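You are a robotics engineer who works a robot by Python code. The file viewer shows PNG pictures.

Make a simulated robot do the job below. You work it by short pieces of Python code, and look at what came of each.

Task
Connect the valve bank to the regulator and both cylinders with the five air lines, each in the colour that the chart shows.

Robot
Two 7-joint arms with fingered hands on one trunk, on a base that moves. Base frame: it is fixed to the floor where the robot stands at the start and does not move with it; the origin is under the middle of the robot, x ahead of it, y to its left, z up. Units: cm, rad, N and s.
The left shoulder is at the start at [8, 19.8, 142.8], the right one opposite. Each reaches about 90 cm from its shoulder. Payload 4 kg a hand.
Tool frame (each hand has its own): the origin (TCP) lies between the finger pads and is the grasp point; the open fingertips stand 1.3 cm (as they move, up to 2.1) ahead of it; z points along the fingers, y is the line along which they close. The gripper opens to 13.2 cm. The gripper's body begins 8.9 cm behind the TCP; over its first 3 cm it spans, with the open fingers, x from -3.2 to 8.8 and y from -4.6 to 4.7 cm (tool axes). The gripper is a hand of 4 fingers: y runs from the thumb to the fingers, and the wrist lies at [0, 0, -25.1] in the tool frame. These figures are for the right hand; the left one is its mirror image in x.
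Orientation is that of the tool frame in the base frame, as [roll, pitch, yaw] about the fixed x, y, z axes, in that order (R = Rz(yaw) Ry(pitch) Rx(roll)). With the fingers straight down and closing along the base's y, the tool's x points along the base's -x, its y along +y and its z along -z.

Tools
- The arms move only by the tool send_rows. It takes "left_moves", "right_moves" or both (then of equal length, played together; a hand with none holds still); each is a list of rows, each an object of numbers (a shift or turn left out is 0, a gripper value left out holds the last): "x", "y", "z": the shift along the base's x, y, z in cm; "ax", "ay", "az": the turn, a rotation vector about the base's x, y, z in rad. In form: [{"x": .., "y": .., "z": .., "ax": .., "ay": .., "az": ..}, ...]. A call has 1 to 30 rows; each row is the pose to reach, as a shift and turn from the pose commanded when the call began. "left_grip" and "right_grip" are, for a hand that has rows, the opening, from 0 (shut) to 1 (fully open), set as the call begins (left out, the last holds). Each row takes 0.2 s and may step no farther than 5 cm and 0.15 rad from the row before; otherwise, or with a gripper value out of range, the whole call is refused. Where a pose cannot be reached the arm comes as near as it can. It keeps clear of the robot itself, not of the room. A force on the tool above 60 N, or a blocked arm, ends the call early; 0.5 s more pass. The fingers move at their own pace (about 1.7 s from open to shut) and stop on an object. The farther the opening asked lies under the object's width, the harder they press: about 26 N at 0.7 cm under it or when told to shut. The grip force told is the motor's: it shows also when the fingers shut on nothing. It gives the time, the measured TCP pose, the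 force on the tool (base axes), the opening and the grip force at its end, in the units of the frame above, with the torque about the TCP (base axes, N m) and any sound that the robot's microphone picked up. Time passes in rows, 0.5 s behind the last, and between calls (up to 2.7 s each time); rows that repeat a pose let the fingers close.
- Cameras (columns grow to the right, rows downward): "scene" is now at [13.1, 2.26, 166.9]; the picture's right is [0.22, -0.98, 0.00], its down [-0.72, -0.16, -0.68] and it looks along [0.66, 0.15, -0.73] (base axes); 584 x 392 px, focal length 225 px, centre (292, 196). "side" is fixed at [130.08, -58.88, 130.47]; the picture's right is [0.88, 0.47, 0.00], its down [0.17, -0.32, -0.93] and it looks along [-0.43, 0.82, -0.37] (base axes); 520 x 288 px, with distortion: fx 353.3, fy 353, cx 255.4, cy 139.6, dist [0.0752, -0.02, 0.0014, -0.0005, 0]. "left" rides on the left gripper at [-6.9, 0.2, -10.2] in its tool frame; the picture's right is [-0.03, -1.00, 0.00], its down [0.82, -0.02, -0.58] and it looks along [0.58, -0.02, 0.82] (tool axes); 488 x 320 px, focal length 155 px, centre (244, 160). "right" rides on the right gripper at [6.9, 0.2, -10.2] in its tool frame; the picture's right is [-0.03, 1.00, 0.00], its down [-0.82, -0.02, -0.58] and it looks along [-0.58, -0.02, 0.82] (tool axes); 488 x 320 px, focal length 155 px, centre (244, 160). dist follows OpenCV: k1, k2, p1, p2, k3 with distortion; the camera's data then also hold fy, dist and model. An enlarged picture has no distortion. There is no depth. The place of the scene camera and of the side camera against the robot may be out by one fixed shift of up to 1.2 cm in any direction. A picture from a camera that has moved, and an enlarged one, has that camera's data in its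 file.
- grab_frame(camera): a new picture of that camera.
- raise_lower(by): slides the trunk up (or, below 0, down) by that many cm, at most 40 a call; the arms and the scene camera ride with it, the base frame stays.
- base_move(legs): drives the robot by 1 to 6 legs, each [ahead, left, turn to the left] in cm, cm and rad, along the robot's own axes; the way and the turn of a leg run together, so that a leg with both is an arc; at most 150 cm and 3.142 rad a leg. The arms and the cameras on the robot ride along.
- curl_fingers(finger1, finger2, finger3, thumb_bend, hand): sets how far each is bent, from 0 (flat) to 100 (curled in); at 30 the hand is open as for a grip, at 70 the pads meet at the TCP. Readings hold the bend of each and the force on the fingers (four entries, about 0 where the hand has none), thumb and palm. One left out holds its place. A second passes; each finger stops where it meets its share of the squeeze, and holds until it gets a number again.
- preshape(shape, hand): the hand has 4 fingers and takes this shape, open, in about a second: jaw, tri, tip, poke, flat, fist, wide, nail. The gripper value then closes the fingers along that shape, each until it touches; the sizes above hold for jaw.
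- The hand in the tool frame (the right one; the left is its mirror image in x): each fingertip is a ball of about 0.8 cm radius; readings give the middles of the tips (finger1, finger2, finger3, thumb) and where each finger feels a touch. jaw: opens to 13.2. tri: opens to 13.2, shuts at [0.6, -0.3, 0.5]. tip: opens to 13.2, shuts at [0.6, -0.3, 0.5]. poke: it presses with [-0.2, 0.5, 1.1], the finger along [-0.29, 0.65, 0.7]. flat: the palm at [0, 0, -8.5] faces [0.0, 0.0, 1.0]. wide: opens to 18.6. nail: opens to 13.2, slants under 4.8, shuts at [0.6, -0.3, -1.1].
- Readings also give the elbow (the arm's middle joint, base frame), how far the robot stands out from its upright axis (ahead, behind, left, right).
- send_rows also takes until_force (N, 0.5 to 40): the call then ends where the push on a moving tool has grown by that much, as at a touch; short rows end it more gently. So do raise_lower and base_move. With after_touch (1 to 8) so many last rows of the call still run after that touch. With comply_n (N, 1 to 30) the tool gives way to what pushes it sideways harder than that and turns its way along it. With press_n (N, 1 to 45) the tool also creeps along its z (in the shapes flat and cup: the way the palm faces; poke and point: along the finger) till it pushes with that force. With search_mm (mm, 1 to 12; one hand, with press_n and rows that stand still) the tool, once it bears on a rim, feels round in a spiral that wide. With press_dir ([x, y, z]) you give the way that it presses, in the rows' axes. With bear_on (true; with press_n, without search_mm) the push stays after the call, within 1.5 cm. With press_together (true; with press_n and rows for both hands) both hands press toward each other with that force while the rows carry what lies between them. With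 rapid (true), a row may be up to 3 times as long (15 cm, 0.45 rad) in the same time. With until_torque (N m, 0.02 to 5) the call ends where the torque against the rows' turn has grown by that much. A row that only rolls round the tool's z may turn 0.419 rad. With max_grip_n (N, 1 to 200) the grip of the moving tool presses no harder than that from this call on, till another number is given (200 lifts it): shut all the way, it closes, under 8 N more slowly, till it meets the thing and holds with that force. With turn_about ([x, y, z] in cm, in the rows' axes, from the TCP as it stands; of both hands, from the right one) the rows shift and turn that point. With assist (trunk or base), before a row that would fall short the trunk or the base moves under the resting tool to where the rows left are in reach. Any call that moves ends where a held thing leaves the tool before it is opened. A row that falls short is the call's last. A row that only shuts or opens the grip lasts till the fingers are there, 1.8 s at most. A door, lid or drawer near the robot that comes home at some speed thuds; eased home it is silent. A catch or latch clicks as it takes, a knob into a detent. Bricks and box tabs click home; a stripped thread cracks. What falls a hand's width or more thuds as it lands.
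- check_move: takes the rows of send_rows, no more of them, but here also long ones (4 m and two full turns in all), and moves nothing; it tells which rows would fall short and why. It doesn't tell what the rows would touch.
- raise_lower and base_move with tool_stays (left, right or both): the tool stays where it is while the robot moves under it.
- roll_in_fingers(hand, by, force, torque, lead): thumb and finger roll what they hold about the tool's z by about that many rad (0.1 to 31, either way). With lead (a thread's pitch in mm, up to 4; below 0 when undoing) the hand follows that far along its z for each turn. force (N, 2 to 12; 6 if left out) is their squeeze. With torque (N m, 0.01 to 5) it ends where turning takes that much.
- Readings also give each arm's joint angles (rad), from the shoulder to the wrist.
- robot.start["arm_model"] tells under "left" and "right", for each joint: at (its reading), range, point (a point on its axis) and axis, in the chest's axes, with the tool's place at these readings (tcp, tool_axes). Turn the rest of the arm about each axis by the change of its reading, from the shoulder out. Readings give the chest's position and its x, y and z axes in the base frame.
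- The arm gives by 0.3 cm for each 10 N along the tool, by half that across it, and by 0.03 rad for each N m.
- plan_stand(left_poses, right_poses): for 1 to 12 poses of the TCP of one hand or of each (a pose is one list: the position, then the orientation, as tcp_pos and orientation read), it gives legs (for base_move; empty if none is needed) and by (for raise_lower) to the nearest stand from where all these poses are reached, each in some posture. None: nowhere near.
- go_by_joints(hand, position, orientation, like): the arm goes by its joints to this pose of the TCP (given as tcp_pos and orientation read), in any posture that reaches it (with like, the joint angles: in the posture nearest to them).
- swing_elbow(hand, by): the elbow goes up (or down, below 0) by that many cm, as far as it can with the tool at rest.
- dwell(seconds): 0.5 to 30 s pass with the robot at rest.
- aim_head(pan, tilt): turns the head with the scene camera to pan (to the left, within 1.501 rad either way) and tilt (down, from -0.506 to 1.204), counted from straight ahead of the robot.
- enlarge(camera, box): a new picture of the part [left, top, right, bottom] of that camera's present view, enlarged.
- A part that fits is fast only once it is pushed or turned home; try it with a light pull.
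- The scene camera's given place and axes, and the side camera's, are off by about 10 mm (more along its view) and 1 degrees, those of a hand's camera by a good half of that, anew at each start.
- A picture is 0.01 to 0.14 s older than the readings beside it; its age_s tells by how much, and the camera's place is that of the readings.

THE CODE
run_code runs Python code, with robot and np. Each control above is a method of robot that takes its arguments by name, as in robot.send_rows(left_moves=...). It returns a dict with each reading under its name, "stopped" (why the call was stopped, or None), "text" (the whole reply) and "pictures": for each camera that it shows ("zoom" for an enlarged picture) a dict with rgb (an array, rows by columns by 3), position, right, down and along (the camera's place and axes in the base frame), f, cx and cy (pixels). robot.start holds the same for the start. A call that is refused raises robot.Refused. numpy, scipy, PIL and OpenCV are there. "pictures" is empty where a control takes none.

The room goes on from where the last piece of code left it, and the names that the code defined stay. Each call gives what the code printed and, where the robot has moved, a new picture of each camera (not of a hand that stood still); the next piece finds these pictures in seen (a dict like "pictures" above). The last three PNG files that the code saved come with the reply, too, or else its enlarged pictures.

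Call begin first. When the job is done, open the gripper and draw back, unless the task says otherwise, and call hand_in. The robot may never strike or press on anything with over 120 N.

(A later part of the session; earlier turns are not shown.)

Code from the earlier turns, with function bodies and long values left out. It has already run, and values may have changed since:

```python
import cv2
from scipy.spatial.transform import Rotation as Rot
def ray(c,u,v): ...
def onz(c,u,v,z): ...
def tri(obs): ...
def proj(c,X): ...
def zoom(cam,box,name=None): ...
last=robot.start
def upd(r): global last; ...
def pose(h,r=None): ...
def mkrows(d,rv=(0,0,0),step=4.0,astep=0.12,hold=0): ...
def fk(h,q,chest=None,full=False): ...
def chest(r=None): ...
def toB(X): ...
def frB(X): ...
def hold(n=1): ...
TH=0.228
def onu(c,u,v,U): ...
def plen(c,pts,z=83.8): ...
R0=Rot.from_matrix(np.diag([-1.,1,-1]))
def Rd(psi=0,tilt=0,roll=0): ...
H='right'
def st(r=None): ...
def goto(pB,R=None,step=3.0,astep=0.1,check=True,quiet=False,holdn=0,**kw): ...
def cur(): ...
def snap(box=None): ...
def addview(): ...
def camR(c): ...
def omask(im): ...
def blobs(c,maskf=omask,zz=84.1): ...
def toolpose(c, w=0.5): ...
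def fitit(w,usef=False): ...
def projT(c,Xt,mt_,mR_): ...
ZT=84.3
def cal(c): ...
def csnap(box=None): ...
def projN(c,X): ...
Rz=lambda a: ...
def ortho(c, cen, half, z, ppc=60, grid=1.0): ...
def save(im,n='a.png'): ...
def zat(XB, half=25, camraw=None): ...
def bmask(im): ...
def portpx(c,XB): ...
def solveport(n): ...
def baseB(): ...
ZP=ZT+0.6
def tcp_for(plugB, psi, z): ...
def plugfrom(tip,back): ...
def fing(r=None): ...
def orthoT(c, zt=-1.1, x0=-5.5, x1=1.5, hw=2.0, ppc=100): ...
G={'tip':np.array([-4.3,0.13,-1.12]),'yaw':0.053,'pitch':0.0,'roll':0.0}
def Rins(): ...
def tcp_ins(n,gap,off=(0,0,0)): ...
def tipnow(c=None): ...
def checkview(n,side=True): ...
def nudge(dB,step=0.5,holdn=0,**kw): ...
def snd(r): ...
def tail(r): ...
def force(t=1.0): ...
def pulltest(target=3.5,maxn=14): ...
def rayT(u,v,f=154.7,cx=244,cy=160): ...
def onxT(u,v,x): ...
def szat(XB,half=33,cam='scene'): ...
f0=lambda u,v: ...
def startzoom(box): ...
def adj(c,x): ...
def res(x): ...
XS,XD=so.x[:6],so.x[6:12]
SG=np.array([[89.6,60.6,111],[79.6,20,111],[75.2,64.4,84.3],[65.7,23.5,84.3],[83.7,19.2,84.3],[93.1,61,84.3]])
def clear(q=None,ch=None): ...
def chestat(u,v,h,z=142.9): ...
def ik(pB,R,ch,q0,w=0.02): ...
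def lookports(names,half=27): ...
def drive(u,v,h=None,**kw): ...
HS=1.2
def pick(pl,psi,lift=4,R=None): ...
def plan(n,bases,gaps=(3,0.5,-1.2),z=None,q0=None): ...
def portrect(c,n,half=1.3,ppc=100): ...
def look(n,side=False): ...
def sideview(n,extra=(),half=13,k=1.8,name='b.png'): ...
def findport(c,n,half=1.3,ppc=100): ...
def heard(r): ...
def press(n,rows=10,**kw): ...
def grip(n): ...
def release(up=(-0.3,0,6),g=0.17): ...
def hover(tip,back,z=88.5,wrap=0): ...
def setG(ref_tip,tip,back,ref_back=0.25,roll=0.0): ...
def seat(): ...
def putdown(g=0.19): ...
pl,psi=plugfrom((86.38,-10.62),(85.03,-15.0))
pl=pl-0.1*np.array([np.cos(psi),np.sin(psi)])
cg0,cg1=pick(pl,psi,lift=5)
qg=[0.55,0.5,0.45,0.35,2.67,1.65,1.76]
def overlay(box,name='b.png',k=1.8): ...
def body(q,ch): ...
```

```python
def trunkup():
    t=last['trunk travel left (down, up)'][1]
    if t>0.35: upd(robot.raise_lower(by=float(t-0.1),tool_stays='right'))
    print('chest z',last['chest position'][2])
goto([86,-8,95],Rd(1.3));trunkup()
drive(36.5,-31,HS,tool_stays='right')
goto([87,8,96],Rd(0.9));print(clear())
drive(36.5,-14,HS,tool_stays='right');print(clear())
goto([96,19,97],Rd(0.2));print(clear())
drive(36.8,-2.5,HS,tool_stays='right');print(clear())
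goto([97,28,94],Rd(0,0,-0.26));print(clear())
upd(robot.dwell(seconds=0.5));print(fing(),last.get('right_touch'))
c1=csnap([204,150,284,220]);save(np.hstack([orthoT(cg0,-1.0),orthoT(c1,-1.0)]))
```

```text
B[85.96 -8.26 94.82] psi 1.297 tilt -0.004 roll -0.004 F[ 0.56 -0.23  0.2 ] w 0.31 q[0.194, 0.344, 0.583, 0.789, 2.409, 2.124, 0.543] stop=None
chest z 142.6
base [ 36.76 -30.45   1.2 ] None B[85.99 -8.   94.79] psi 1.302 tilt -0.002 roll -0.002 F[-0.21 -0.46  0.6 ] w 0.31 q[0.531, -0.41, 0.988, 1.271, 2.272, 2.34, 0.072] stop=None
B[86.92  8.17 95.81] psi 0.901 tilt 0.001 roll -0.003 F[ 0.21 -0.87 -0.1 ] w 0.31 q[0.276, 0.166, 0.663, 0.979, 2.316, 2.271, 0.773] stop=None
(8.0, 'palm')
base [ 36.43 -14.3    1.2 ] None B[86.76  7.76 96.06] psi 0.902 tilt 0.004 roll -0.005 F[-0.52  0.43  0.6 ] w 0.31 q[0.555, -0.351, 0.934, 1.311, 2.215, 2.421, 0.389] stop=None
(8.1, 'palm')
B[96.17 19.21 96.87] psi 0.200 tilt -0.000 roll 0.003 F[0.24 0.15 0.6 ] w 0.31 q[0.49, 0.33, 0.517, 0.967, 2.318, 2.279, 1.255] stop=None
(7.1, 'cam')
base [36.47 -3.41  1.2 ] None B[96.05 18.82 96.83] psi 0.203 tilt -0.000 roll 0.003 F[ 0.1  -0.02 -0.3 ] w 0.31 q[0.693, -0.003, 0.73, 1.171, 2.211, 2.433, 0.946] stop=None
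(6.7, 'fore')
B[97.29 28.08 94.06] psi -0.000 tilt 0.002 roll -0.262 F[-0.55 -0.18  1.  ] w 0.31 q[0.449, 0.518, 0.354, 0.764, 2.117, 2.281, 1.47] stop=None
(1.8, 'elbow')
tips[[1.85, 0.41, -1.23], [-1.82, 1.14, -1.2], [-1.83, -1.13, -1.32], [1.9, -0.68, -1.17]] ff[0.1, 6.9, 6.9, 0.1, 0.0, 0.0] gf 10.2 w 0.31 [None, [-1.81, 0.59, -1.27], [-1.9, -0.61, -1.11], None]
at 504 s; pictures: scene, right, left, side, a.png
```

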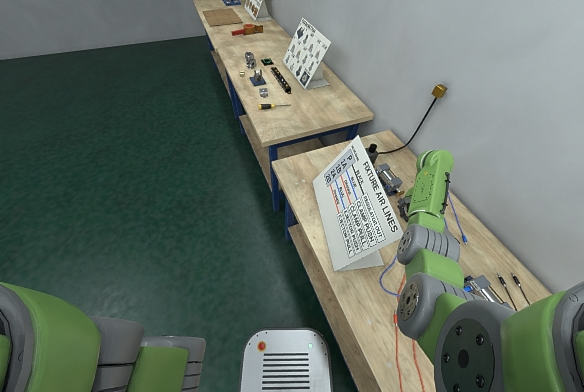

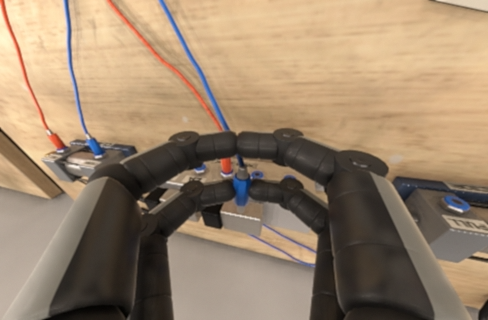

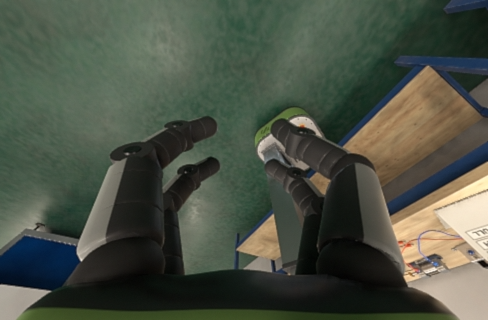

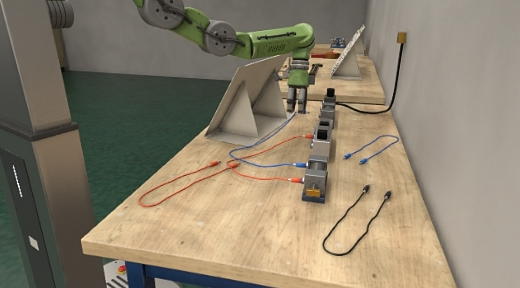

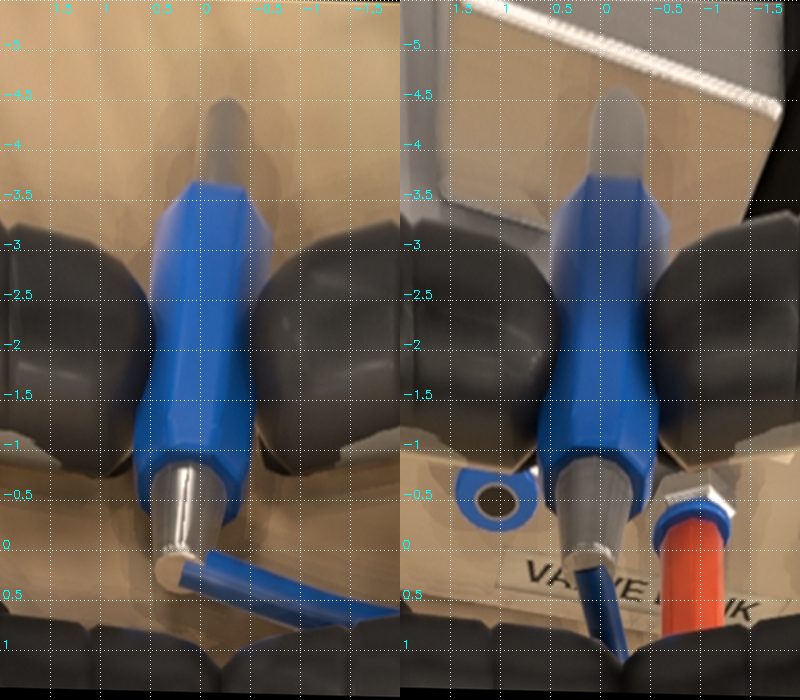

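```python
setG(-4.52,(-4.63,-0.2),(0.18,0.12),ref_back=0.2,roll=-0.26);G['tip']+=np.array([-0.08,0,0.05])
r=upd(robot.swing_elbow(hand=H,by=8));print(st(),clear(),last['chest position'])
def predict(pB,R):
    q,e=ik(pB,R,chest(),last[H+'_joint angles']);return clear(q),round(e,2)
for g,dz in [(1.0,4),(1.0,2),(1.0,0),(0.5,0),(-1.3,0),(-2,0)]: print(g,dz,predict(tcp_ins('1A',g,(0,0,dz)),Rins()))
```

```text
{'tip': array([-4.42, -0.2 , -1.  ]), 'yaw': -0.06652806652806653, 'pitch': 0.011865412323078275, 'roll': -0.26}
B[97.29 28.24 94.08] psi 0.002 tilt 0.002 roll -0.261 F[ 0.38  0.73 -0.7 ] w 0.31 q[0.449, 0.466, 0.808, 0.136, 2.323, 1.937, 1.71] stop=None (4.6, 'cam') [36.3, 5.47, 143.25]
1.0 4 ((5.2, 'cam'), 0.0)
1.0 2 ((4.9, 'cam'), 0.01)
1.0 0 ((4.3, 'elbow'), 0.01)
0.5 0 ((4.6, 'elbow'), 0.02)
-1.3 0 ((5.5, 'elbow'), 0.35)
-2 0 ((5.8, 'elbow'), 0.65)
at 505 s; pictures: scene, side
```

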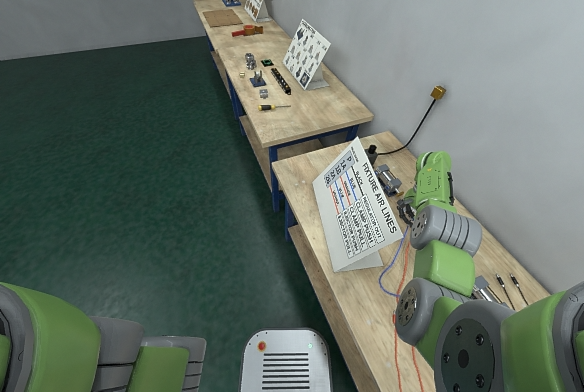

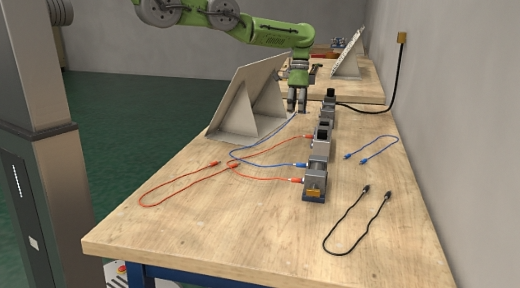

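```python
drive(36.8,-1.0,HS,tool_stays='right')
r=upd(robot.swing_elbow(hand=H,by=3));print(clear())
for g,dz in [(1.0,4),(1.0,2),(1.0,0),(0.5,0),(-1.3,0),(-2,0)]: print(g,dz,predict(tcp_ins('1A',g,(0,0,dz)),Rins()))
goto(tcp_ins('1A',1.3,(0,0,3.5)),Rins(),step=1.0);print(clear())
if clear()[0]>3:
    goto(tcp_ins('1A',1.3,(0,0,1.0)),Rins(),step=0.5,until_force=3);print(clear())
c=csnap([164,140,324,250]);save(cv2.resize(c['rgb'][::-1,::-1],None,fx=1.5,fy=1.5));zz,J=sideview('1A',[(tipnow(),(255,255,0))],half=20)
```

```text
base [37.13 -0.59  1.2 ] None B[97.4  28.17 94.19] psi -0.002 tilt 0.002 roll -0.262 F[ 0.49 -0.11  0.1 ] w 0.31 q[0.473, 0.332, 0.951, 0.159, 2.3, 1.974, 1.662] stop=None
(4.5, 'cam')
1.0 4 ((5.2, 'cam'), 0.0)
1.0 2 ((4.5, 'elbow'), 0.0)
1.0 0 ((3.7, 'elbow'), 0.01)
0.5 0 ((4.0, 'elbow'), 0.01)
-1.3 0 ((5.0, 'elbow'), 0.01)
-2 0 ((5.5, 'elbow'), 0.02)
B[97.89 27.91 90.48] psi 0.073 tilt -0.026 roll -0.258 F[ 0.34 -0.29  0.4 ] w 0.31 q[0.489, 0.398, 0.812, 0.171, 2.346, 1.892, 1.62] stop=None
(3.6, 'elbow')
B[98.18 27.75 87.9 ] psi 0.061 tilt -0.030 roll -0.260 F[0.73 0.04 0.2 ] w 0.31 q[0.49, 0.442, 0.689, 0.225, 2.36, 1.864, 1.646] stop=None
(1.7, 'elbow')
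port px [535.7  259.63] px per cm u,v,z [[38.4, 3.3], [3.9, -12.9], [2.3, -35.8]]
at 511 s; pictures: scene, right, left, side, a.png, b.png
```

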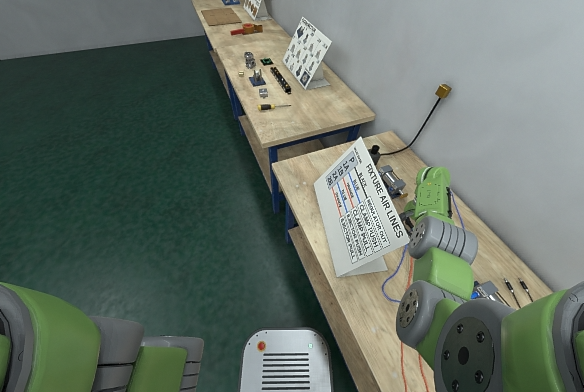

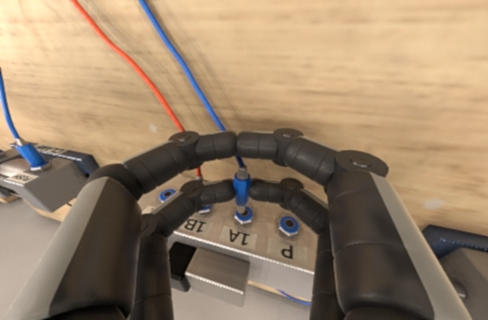

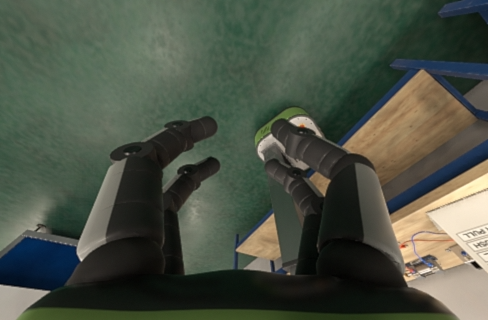

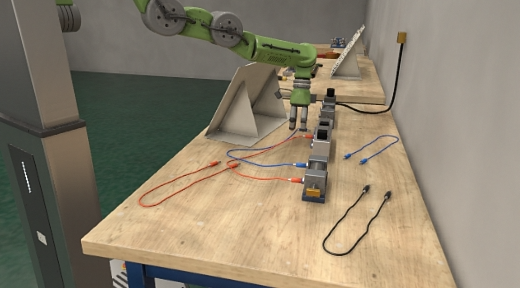

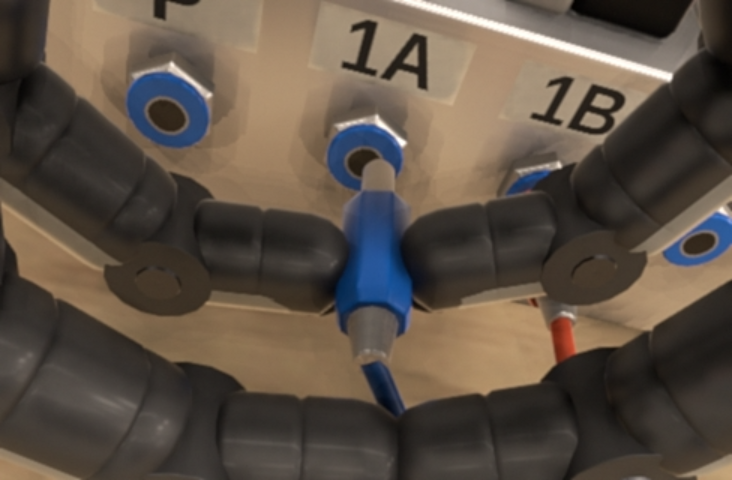

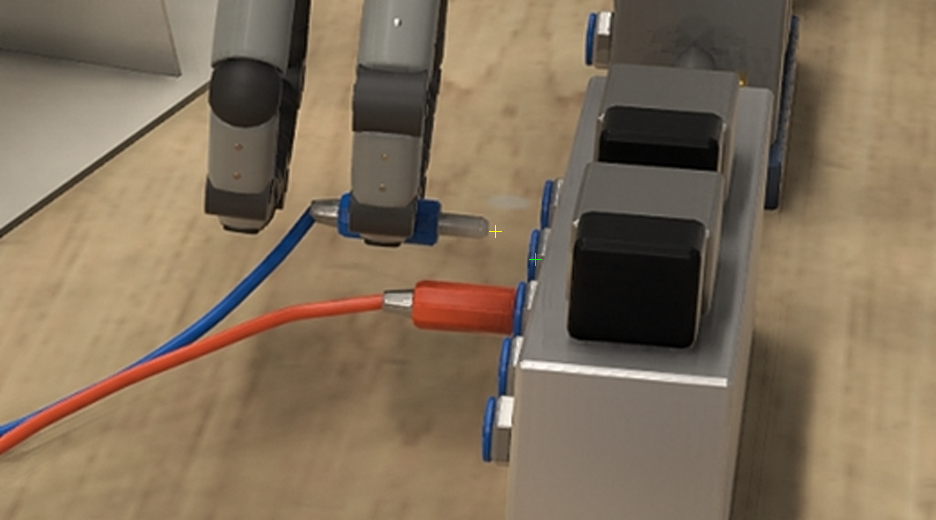

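```python
G['tip']+=np.array([0.1,0,-0.07])
r=upd(robot.swing_elbow(hand=H,by=3));print(st(),clear(),last['chest position'])
goto(tcp_ins('1A',1.0),Rins(),step=0.25,until_force=3);print(clear())
r=upd(robot.swing_elbow(hand=H,by=3));print(clear())
nudge([0.45,0,0],step=0.15)
e=look('1A');zz,J=sideview('1A',[(tipnow(),(255,255,0))],half=16)
```

```text
B[98.09 27.78 87.89] psi 0.063 tilt -0.030 roll -0.262 F[-1.02  0.03 -0.3 ] w 0.31 q[0.489, 0.475, 0.677, 0.154, 2.393, 1.794, 1.688] stop=None (2.6, 'elbow') [36.1, 7.87, 142.14]
B[98.23 27.81 87.2 ] psi 0.072 tilt -0.030 roll -0.263 F[ 0.15 -0.24  0.  ] w 0.31 q[0.489, 0.466, 0.656, 0.215, 2.37, 1.838, 1.655] stop=None
(1.4, 'elbow')
(2.4, 'elbow')
B[98.71 28.07 87.29] psi 0.072 tilt -0.030 roll -0.263 F[-1.04 -0.07  0.  ] w 0.31 q[0.494, 0.496, 0.63, 0.206, 2.375, 1.827, 1.656] stop=None
port seen [103.77  28.34  87.84] q 0.84 tip [103.09  28.45  88.24] gap 0.68 err v 0.11 z 0.40 (1.9, 'elbow')
port px [552.01 259.58] px per cm u,v,z [[48.1, 4.2], [4.9, -16.1], [2.8, -44.8]]
at 517 s; pictures: scene, right, side, a.png, b.png
```

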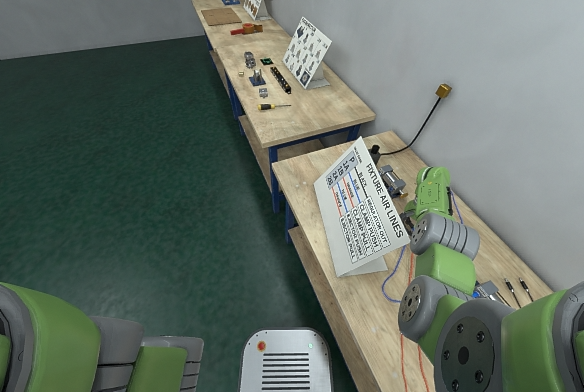

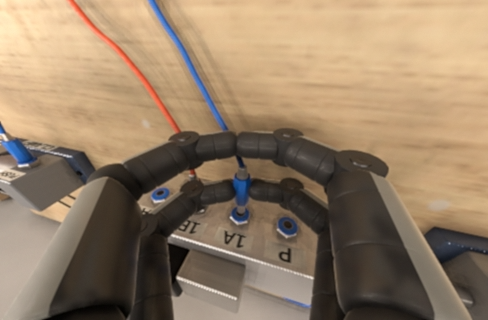

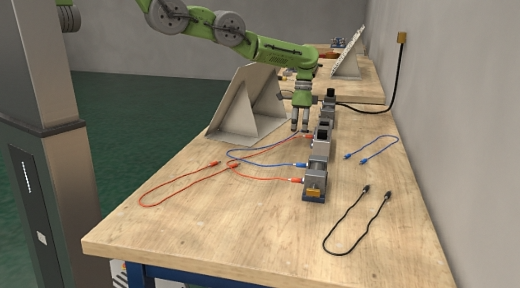

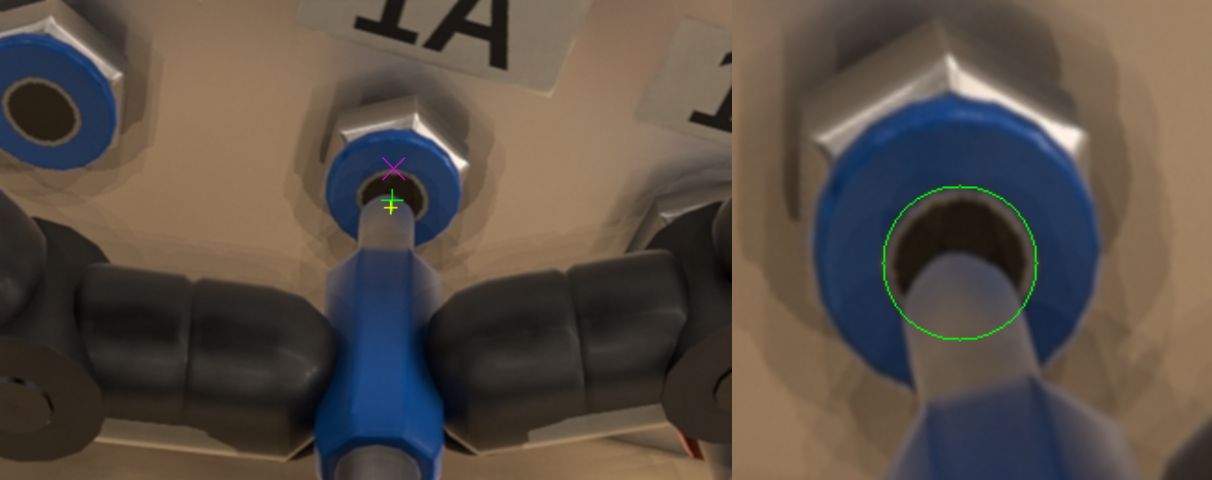

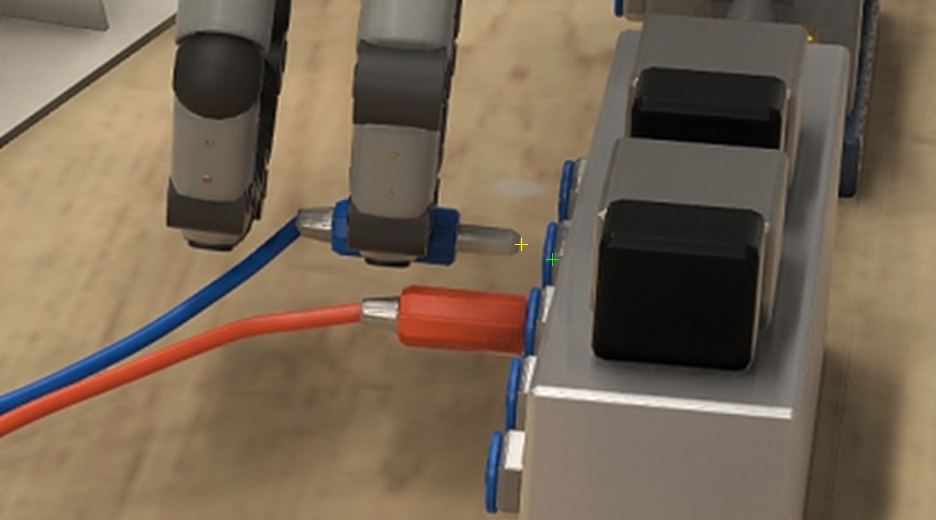

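```python
nudge([0.1,-0.08,-0.28],step=0.15,until_force=3);nudge([0.25,0,0],step=0.12,until_force=3)
e=look('1A');zz,J=sideview('1A',[(tipnow(),(255,255,0))],half=16)
```

```text
B[98.84 27.72 86.92] psi 0.072 tilt -0.029 roll -0.263 F[0.26 0.66 0.4 ] w 0.31 q[0.497, 0.492, 0.609, 0.246, 2.363, 1.848, 1.639] stop=None
B[99.3  27.99 86.85] psi 0.070 tilt -0.030 roll -0.263 F[-0.82 -0.01 -0.1 ] w 0.31 q[0.501, 0.524, 0.576, 0.239, 2.368, 1.84, 1.642] stop=None
port seen [103.77  28.3   88.  ] q 0.85 tip [103.7   28.35  87.91] gap 0.07 err v 0.05 z -0.09 (1.6, 'elbow')
port px [552.01 259.58] px per cm u,v,z [[48.1, 4.2], [4.9, -16.1], [2.8, -44.8]]
at 519 s; pictures: scene, right, side, a.png, b.png
```

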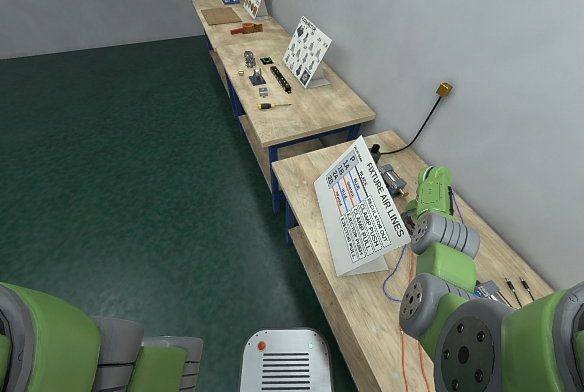

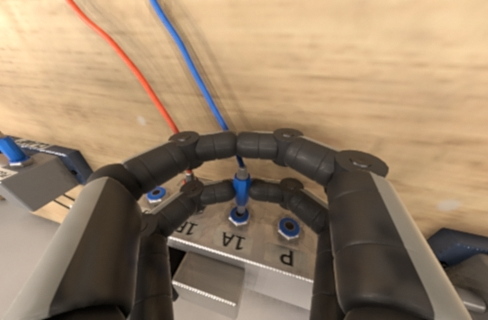

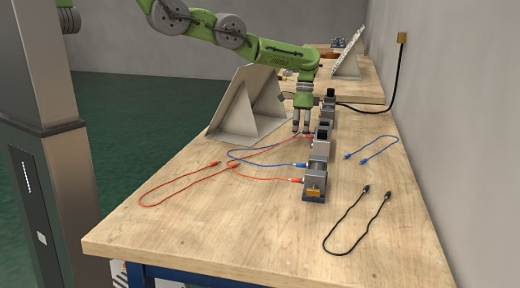

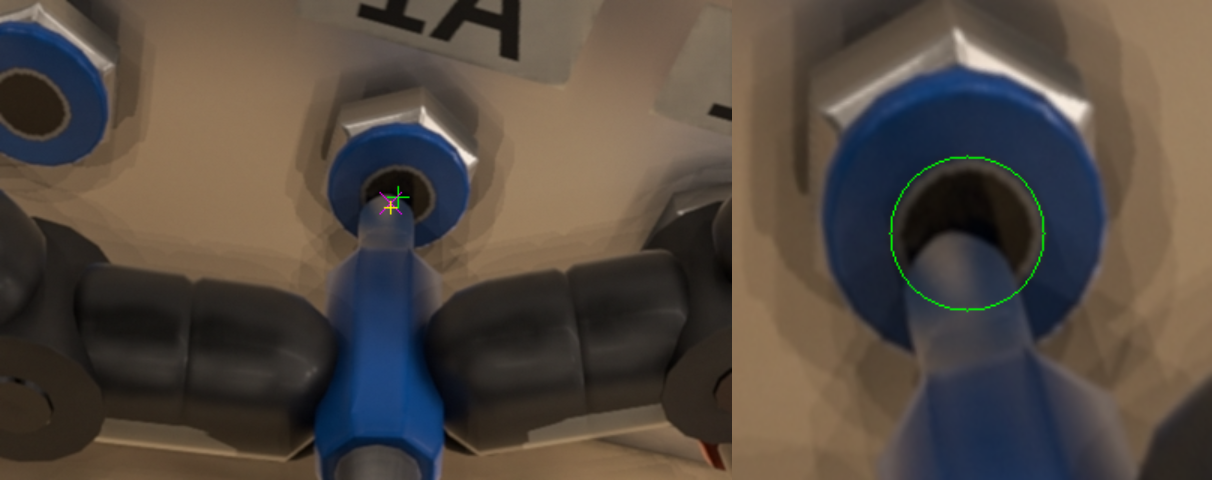

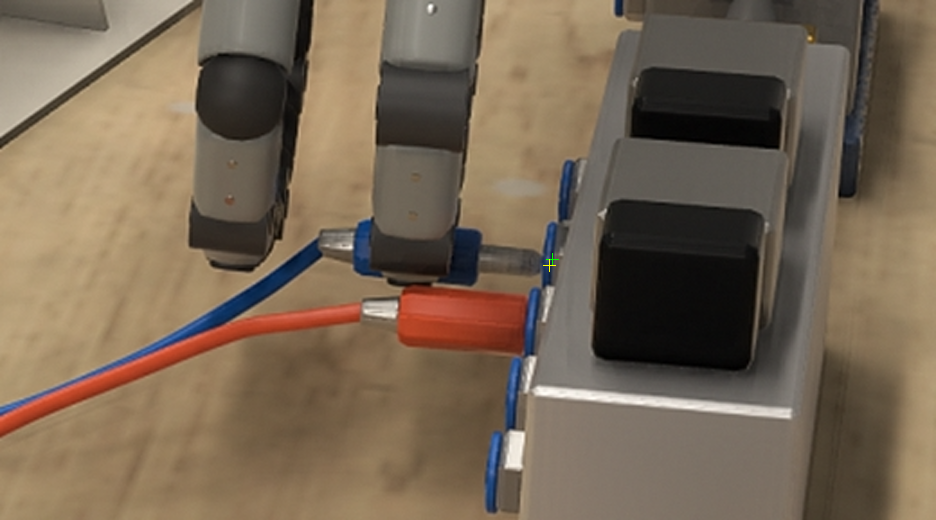

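```python
nudge([0.0,-0.07,0.11],step=0.15)
r=nudge([1.3,0,0],step=0.1,until_force=4)
e=look('1A');print(toB(last['right_mean force']));zz,J=sideview('1A',[(tipnow(),(255,255,0))],half=16)
```

```text
B[99.14 27.88 87.03] psi 0.072 tilt -0.029 roll -0.263 F[ 0.29  0.34 -0.1 ] w 0.31 q[0.501, 0.508, 0.595, 0.243, 2.365, 1.847, 1.637] stop=None
B[99.64 27.81 86.98] psi 0.072 tilt -0.030 roll -0.263 F[-0.34  0.29 -0.4 ] w 0.31 q[0.508, 0.548, 0.55, 0.237, 2.37, 1.831, 1.639] stop=stopped in row 10 (right hand): the force on the tool changed by as much as was asked; the commanded pose now lies on the row's line, as far along as the tool got
port seen [103.77  28.27  87.95] q 0.60 tip [104.15  28.23  88.08] gap -0.38 err v -0.04 z 0.12 (2.0, 'elbow')
[-1.76  0.5  -0.34]
port px [552.01 259.58] px per cm u,v,z [[48.1, 4.2], [4.9, -16.1], [2.8, -44.8]]
at 523 s; pictures: scene, right, side, a.png, b.png
```

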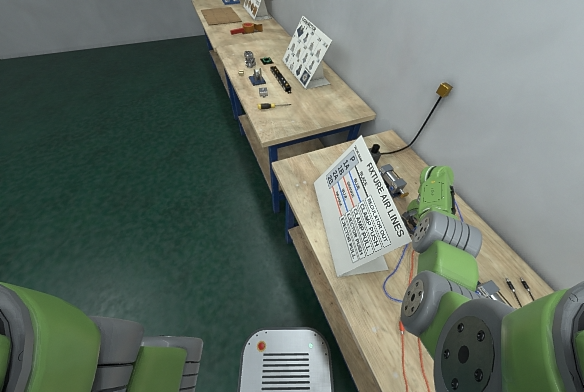

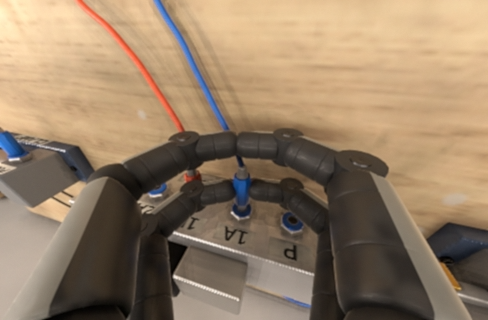

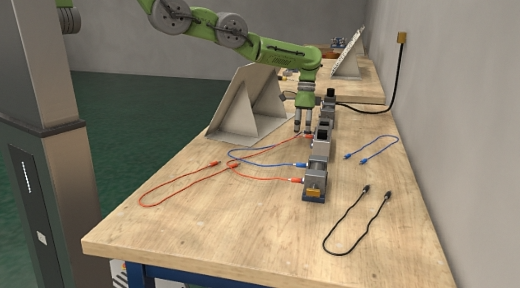

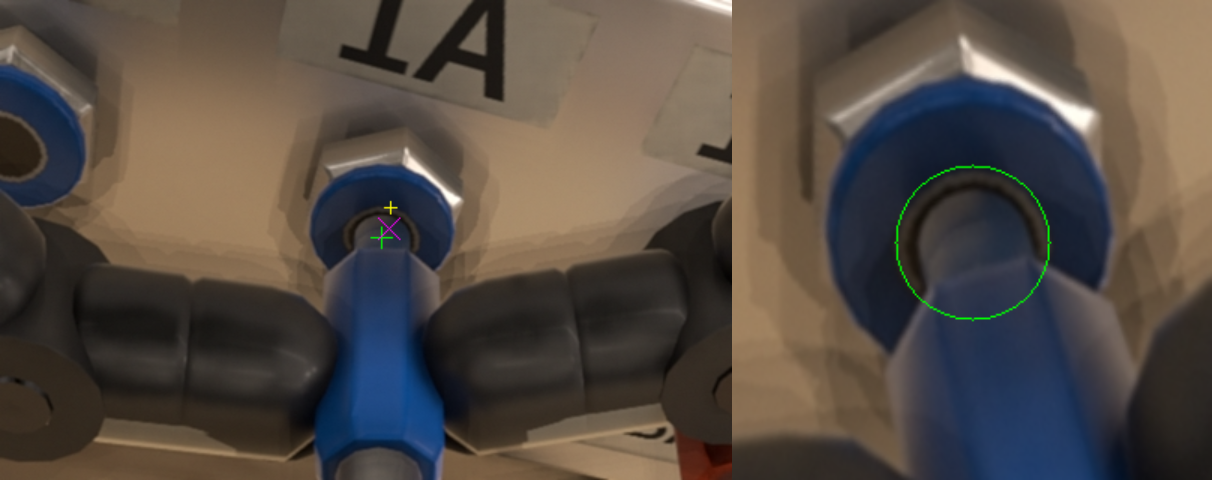

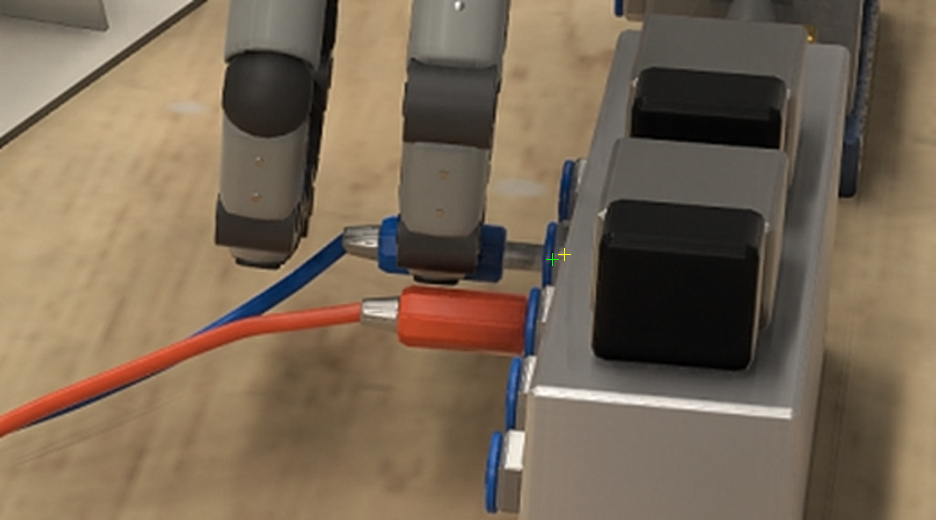

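```python
ok=seat();print(ok,clear())
zz,J=sideview('1A',half=16,name='a.png')
if ok:
    up=toB(pose(H)[1].apply([0,0,-5.5]));up[0]=0;print(up)
    release(up=up,g=0.165);print(clear())
    zz,J=sideview('1A',half=16)
```

```text
tips[[1.72, 0.29, -1.14], [-1.82, 1.14, -1.2], [-1.83, -1.11, -1.22], [1.9, -0.68, -1.17]] ff[0.1, 12.2, 11.9, 0.1, 0.0, 0.0] gf 15.8 w 0.24
press 8 B[100.    27.86  87.17] psi 0.072 tilt -0.030 roll -0.264 F[-6.03  0.58  0.4 ] w 0.24 q[0.513, 0.578, 0.517, 0.232, 2.374, 1.82, 1.641] stop=None [] tip [104.42  28.25  88.07]
tips[[1.72, 0.29, -1.14], [-1.69, 1.01, -1.21], [-1.74, -1.11, -1.27], [1.81, -0.72, -1.2]] ff[0.1, 19.1, 18.7, 0.0, 0.1, 0.0] gf 23.8 w 0.15
press 18 B[100.86  27.76  86.96] psi 0.074 tilt -0.028 roll -0.266 F[-17.75  -0.4    1.9 ] w 0.15 q[0.524, 0.668, 0.407, 0.222, 2.389, 1.782, 1.655] stop=None ['heard: snap'] tip [105.26  28.16  87.87]
True (3.1, 'elbow')
port px [552.01 259.58] px per cm u,v,z [[48.1, 4.2], [4.9, -16.1], [2.8, -44.8]]
[0.   1.45 5.31]
pull [(-0.02, -15.7), (-0.13, -9.8), (-0.16, -4.9), (-0.18, -2.7), (-0.17, -0.1), (-0.18, 2.2), (-0.2, 4.6)] [ 4.61  0.97 -1.61]
B[100.66  27.67  87.03] psi 0.073 tilt -0.029 roll -0.263 F[ 2.57  1.77 -2.4 ] w 0.14 q[0.518, 0.597, 0.494, 0.236, 2.375, 1.817, 1.637] stop=None
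B[100.66  27.67  87.06] psi 0.073 tilt -0.029 roll -0.263 F[-0.61  0.04  0.8 ] w 2.25 q[0.518, 0.604, 0.485, 0.236, 2.375, 1.813, 1.639] stop=None tips[[1.8, 1.91, -1.16], [-1.8, 1.91, -1.13], [-1.86, -1.94, -1.13], [1.88, -1.96, -1.08]] ff[0.0, 0.1, 0.0, 0.1, 0.0, 0.1] gf 0.1 w 2.25
B[100.43  29.2   92.42] psi 0.073 tilt -0.027 roll -0.263 F[-0.2  -1.29 -0.5 ] w 2.25 q[0.497, 0.545, 0.665, 0.253, 2.283, 2.009, 1.534] stop=None
(4.5, 'elbow')
port px [552.01 259.58] px per cm u,v,z [[48.1, 4.2], [4.9, -16.1], [2.8, -44.8]]
at 538 s; pictures: scene, right, side, a.png, b.png
```

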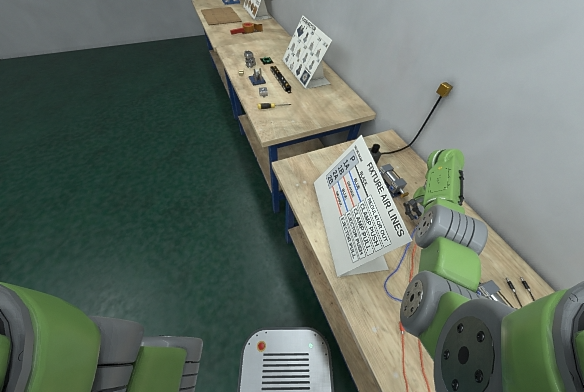

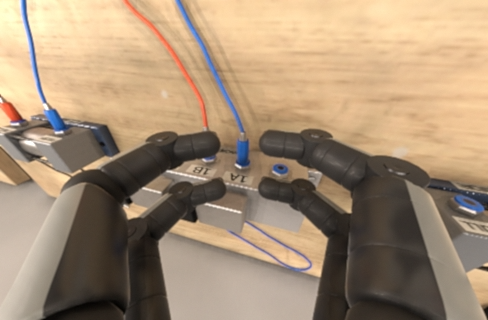

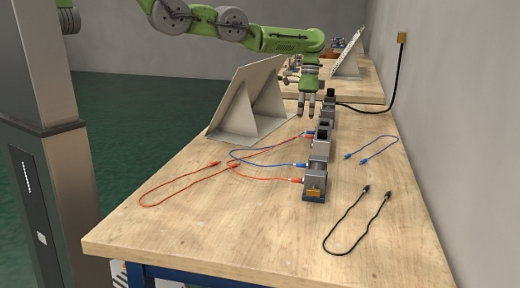

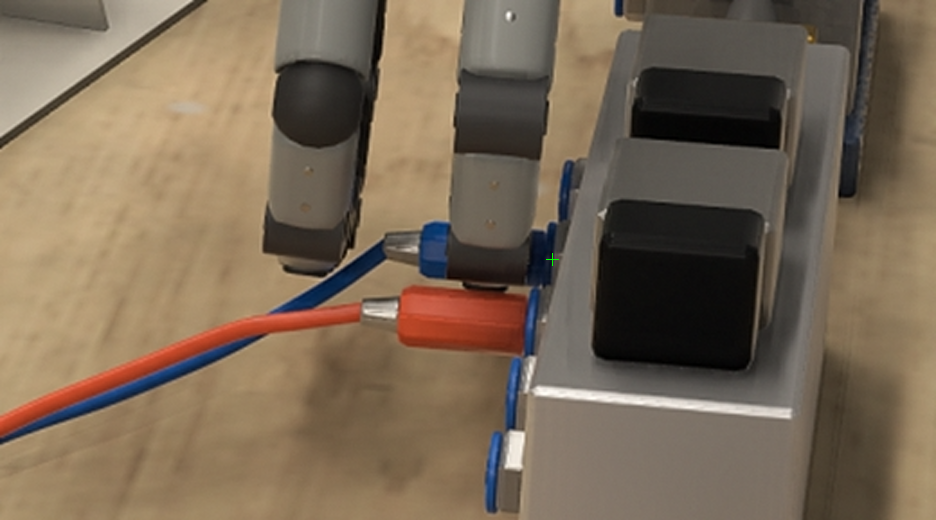

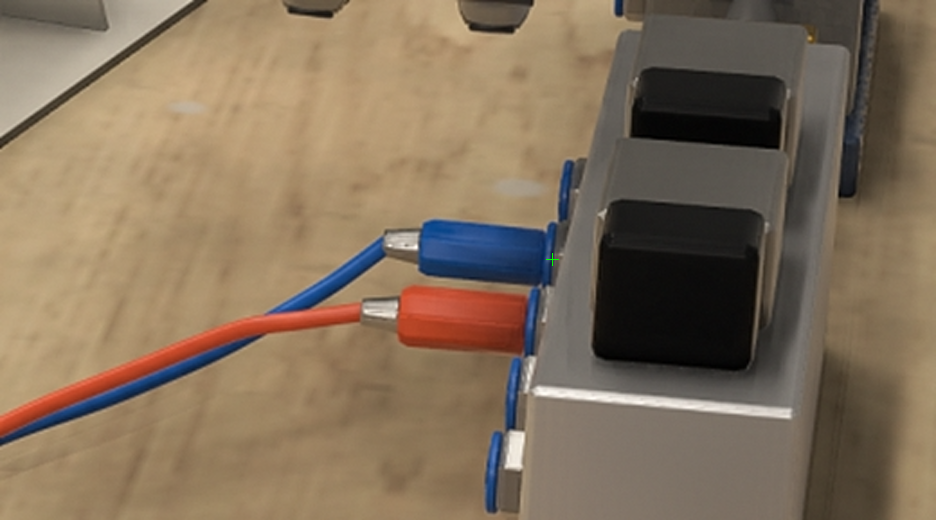

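```python
goto([101,28,98],Rd(0,0,-0.1));print(clear())
goto([104,16,100],Rd(0,0.1),right_grip=0.6);print(clear())
drive(36.8,-6,HS,tool_stays='right')
goto([113,10,100],Rd(0,0.15));print(clear())
upd(robot.dwell(seconds=0.5))
c=zat([119,18,ZP],50);a=ortho(c,[117,19],8,ZP,38)
c2=zat([124,0,ZP],50);b=ortho(c2,[123,0],8,ZP,38)
save(np.hstack([a,b]))
```

```text
B[101.13  28.01  98.24] psi 0.005 tilt -0.007 roll -0.094 F[1.36 0.1  0.  ] w 2.25 q[0.579, 0.305, 0.997, 0.37, 2.32, 2.152, 1.429] stop=None
(6.7, 'elbow')
B[103.9   15.88  99.56] psi -0.005 tilt 0.099 roll -0.001 F[-0.13  0.34 -0.5 ] w 7.93 q[0.841, -0.08, 1.271, 0.618, 2.377, 2.121, 1.199] stop=None
(10.1, 'elbow')
base [36.13 -6.4   1.2 ] None B[103.95  16.1   99.58] psi -0.005 tilt 0.099 roll -0.003 F[ 0.44 -0.31 -0.5 ] w 7.93 q[0.735, 0.065, 1.157, 0.572, 2.375, 2.105, 1.312] stop=None
B[112.85  10.04 100.19] psi -0.001 tilt 0.149 roll 0.004 F[-0.19 -0.37  0.  ] w 7.93 q[0.902, 0.344, 0.927, 0.476, 2.461, 1.958, 1.225] stop=None
(14.9, 'disc')
at 545 s; pictures: scene, right, left, side, a.png
```

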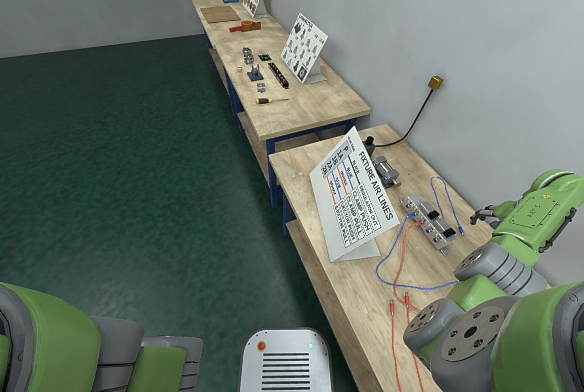

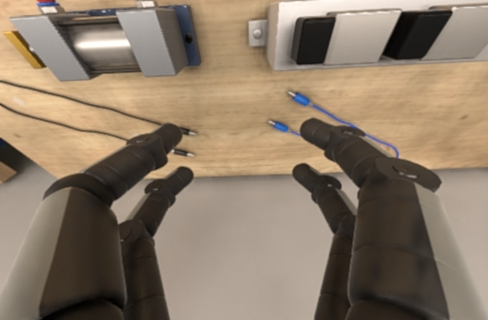

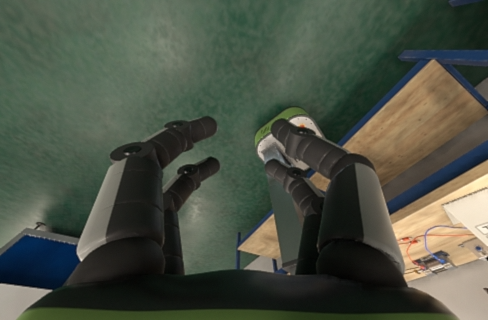

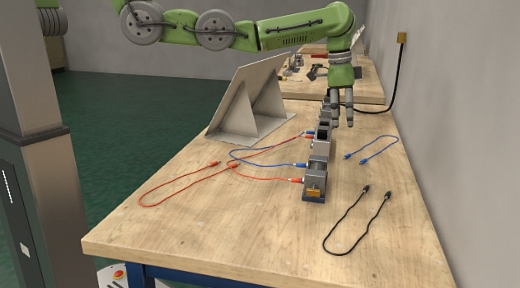

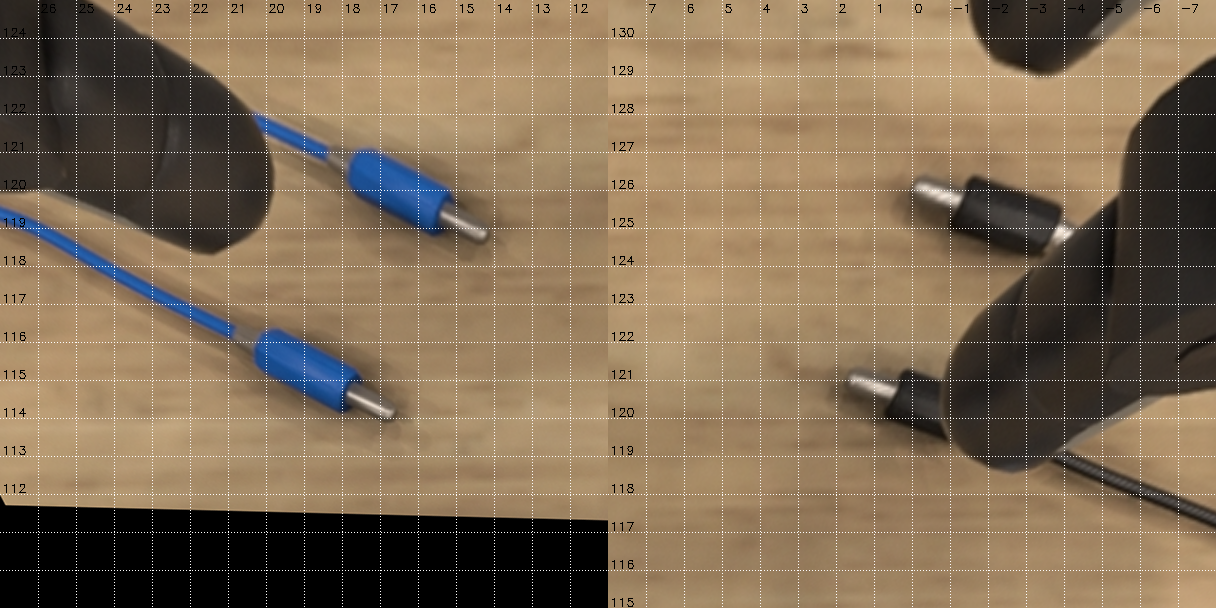

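```python
cf=csnap();print('bank back',toB(onz(cf,275,70,ZT)),toB(onz(cf,480,62,ZT)),'clamp back',toB(onz(cf,200,66,ZT+1.2)),'wall',toB(onz(cf,244,177,ZT)))
plF,psF=plugfrom((118.75,14.15),(121.0,18.4));print(plF,psF)
def pickpose(pl,psi,tilt,h):
    # front pair centre h above its resting height over the plug
    R=Rd(psi,tilt);return np.array([pl[0],pl[1],ZT+0.52+h])-toB(R.apply([-1.8,0,-1.1])),R
for tilt in (0,-0.1):
  for z_ in (120,124):
    for v_ in (4,8,11):
        ch=chestat(37.3,v_,HS,z_);pB,R=pickpose(plF,psF,tilt,0)
        q,e=ik(pB,R,ch,[1.1,1.2,0,0.3,2.4,2.0,2.6]);print(tilt,z_,v_,round(e,2),clear(q,ch),np.round(q,2))
```

```text
bank back [111.33  14.56  84.3 ] [111.06  41.75  84.3 ] clamp back [110.34   4.75  85.5 ] wall [133.82   9.8   84.3 ]
[119.99  16.5 ] -2.0576955586061656
0 120 4 2.45 (4.5, 'disc') [ 0.99  1.14 -0.21  0.87  2.36  2.22  2.98]
0 120 8 1.23 (3.2, 'mid') [ 1.04  1.16 -0.21  0.82  2.38  2.19  2.98]
0 120 11 0.43 (1.2, 'mid') [ 1.09  1.18 -0.21  0.76  2.39  2.15  2.98]
0 124 4 3.73 (4.5, 'disc') [ 1.    1.08 -0.21  0.88  2.43  2.13  2.98]
0 124 8 2.47 (3.4, 'disc') [ 1.05  1.09 -0.21  0.85  2.44  2.1   2.98]
0 124 11 1.63 (1.7, 'mid') [ 1.1   1.1  -0.21  0.81  2.45  2.08  2.98]
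-0.1 120 4 2.08 (4.8, 'disc') [ 1.02  1.11 -0.21  0.94  2.45  2.21  2.98]
-0.1 120 8 0.78 (3.8, 'disc') [ 1.07  1.12 -0.21  0.9   2.46  2.18  2.98]
-0.1 120 11 0.01 (1.8, 'mid') [ 1.12  1.05 -0.03  0.76  2.48  2.15  2.98]
-0.1 124 4 3.32 (5.1, 'disc') [ 1.03  1.06 -0.21  0.92  2.53  2.1   2.98]
-0.1 124 8 2.01 (3.7, 'disc') [ 1.08  1.06 -0.21  0.9   2.53  2.08  2.98]
-0.1 124 11 1.11 (2.2, 'mid') [ 1.13  1.07 -0.21  0.87  2.54  2.06  2.98]
at 545 s; pictures: none, as the robot has not moved
```

```python
psR=psF+np.pi
for z_ in (122,126,130):
    for v_ in (2,5,8):
        ch=chestat(37.0,v_,HS,z_);pB,R=pickpose(plF,psR,0,0)
        q,e=ik(pB,R,ch,[1.1,1.2,0,0.3,2.4,2.0,0]);print(z_,v_,round(e,2),clear(q,ch),np.round(q,2))
ch=chestat(37.0,3,HS,143);q=[1.0,0.8,0.3,0.4,2.4,2.0,0.1]
def Rfw(t,psi): return Rot.from_euler('z',TH)*Rot.from_euler('y',-t)*Rot.from_euler('z',psi)*R0
for pB,t in [([117,15,100],0.1),([118,15,115],0.5),([118,17,130],0.9),([117,18,145],1.3),([116,18,158],1.55),([105,0,158],1.55)]:
    q,e=ik(pB,Rfw(t,psR),ch,q);print(pB,round(e,2),clear(q,ch),np.round(q,2))
```

```text
122 2 0.0 (6.7, 'disc') [0.99 1.06 0.12 0.43 2.49 1.98 0.05]
122 5 0.0 (5.4, 'disc') [ 1.04  1.    0.16  0.5   2.45  2.05 -0.04]
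122 8 0.0 (4.1, 'mid') [ 1.09  0.96  0.18  0.55  2.43  2.09 -0.11]
126 2 0.0 (8.4, 'disc') [ 0.99  1.21 -0.06  0.29  2.61  1.72  0.17]
126 5 0.0 (6.4, 'disc') [1.04 1.06 0.08 0.37 2.56 1.83 0.07]
126 8 0.0 (4.8, 'mid') [ 1.09  1.    0.11  0.44  2.53  1.89 -0.  ]
130 2 0.69 (9.3, 'disc') [ 0.99  1.24 -0.21  0.33  2.67  1.59  0.23]
130 5 0.35 (8.8, 'disc') [ 1.04  1.24 -0.21  0.33  2.66  1.6   0.17]
130 8 0.1 (8.3, 'disc') [ 1.09  1.23 -0.2   0.32  2.66  1.61  0.12]
[117, 15, 100] 0.0 (11.5, 'disc') [0.99 0.65 0.45 0.57 2.5  1.92 0.08]
[118, 15, 115] 0.0 (8.9, 'disc') [ 0.95  0.33  0.76  1.08  2.31  2.08 -0.02]
[118, 17, 130] 0.0 (8.9, 'disc') [0.86 0.26 0.91 1.32 2.23 1.98 0.04]
[117, 18, 145] 0.0 (9.9, 'disc') [0.79 0.27 1.   1.43 2.21 1.74 0.12]
[116, 18, 158] 0.0 (13.7, 'disc') [0.76 0.44 1.05 1.37 2.22 1.6  0.13]
[105, 0, 158] 0.0 (18.2, 'disc') [ 1.33  0.24  1.18  1.82  2.56  2.08 -0.21]
at 545 s; pictures: none, as the robot has not moved
```

```python
goto([114,12,99],Rd(psR,0),right_grip=0.18);print(clear())
drive(37.0,2.0,HS,tool_stays='right');print(clear())
upd(robot.raise_lower(by=-9,tool_stays='right'));print(st(),clear())
goto([119,14.8,97],Rd(psR,0));print(clear())
upd(robot.raise_lower(by=float(124-last['chest position'][2]),tool_stays='right'));print(st(),clear())
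upd(robot.swing_elbow(hand=H,by=3));print(clear())
pB=tcp_for(plF,psR,88.5);print(predict(pB,Rd(psR)),predict(tcp_for(plF,psR,83.5),Rd(psR)))
goto(pB,Rd(psR),step=1.5);print(clear())
upd(robot.dwell(seconds=0.5))
c=zat([plF[0],plF[1],ZP],45);save(ortho(c,np.round(plF),3.5,ZP,80))
```

```text
B[114.14  11.95  98.89] psi 1.086 tilt -0.001 roll 0.004 F[-1.12  0.05 -0.1 ] w 2.24 q[0.897, 0.733, 0.642, 0.169, 2.545, 1.878, 0.19] stop=None
(17.7, 'disc')
base [37.93  2.75  1.21] None B[114.02  12.45  98.87] psi 1.092 tilt -0.003 roll 0.002 F[0.65 0.16 0.  ] w 2.24 q[1.04, 0.517, 0.89, 0.192, 2.506, 1.955, 0.01] stop=None
(13.4, 'disc')
B[113.97  12.45  98.96] psi 1.092 tilt -0.003 roll 0.002 F[-0.05 -0.19  0.3 ] w 2.24 q[1.04, 0.529, 1.012, 0.175, 2.409, 2.131, -0.087] stop=None (10.7, 'disc')
B[118.95  14.75  97.05] psi 1.085 tilt 0.001 roll 0.003 F[-0.9   0.11  0.3 ] w 2.24 q[1.018, 0.935, 0.496, 0.188, 2.494, 1.981, 0.028] stop=None
(12.3, 'disc')
B[118.98  14.94  96.99] psi 1.083 tilt 0.002 roll 0.004 F[0.03 1.02 0.8 ] w 2.24 q[1.016, 0.976, 0.614, 0.143, 2.4, 2.15, -0.066] stop=None (9.9, 'mid')
(10.1, 'upper')
((9.1, 'disc'), 0.0) ((8.7, 'disc'), 0.01)
B[119.16  14.72  88.72] psi 1.083 tilt 0.002 roll 0.004 F[ 1.23  0.43 -0.7 ] w 2.24 q[1.019, 0.942, 0.415, 0.288, 2.475, 2.018, 0.007] stop=None
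(7.5, 'disc')
at 562 s; pictures: scene, right, left, side, a.png
```

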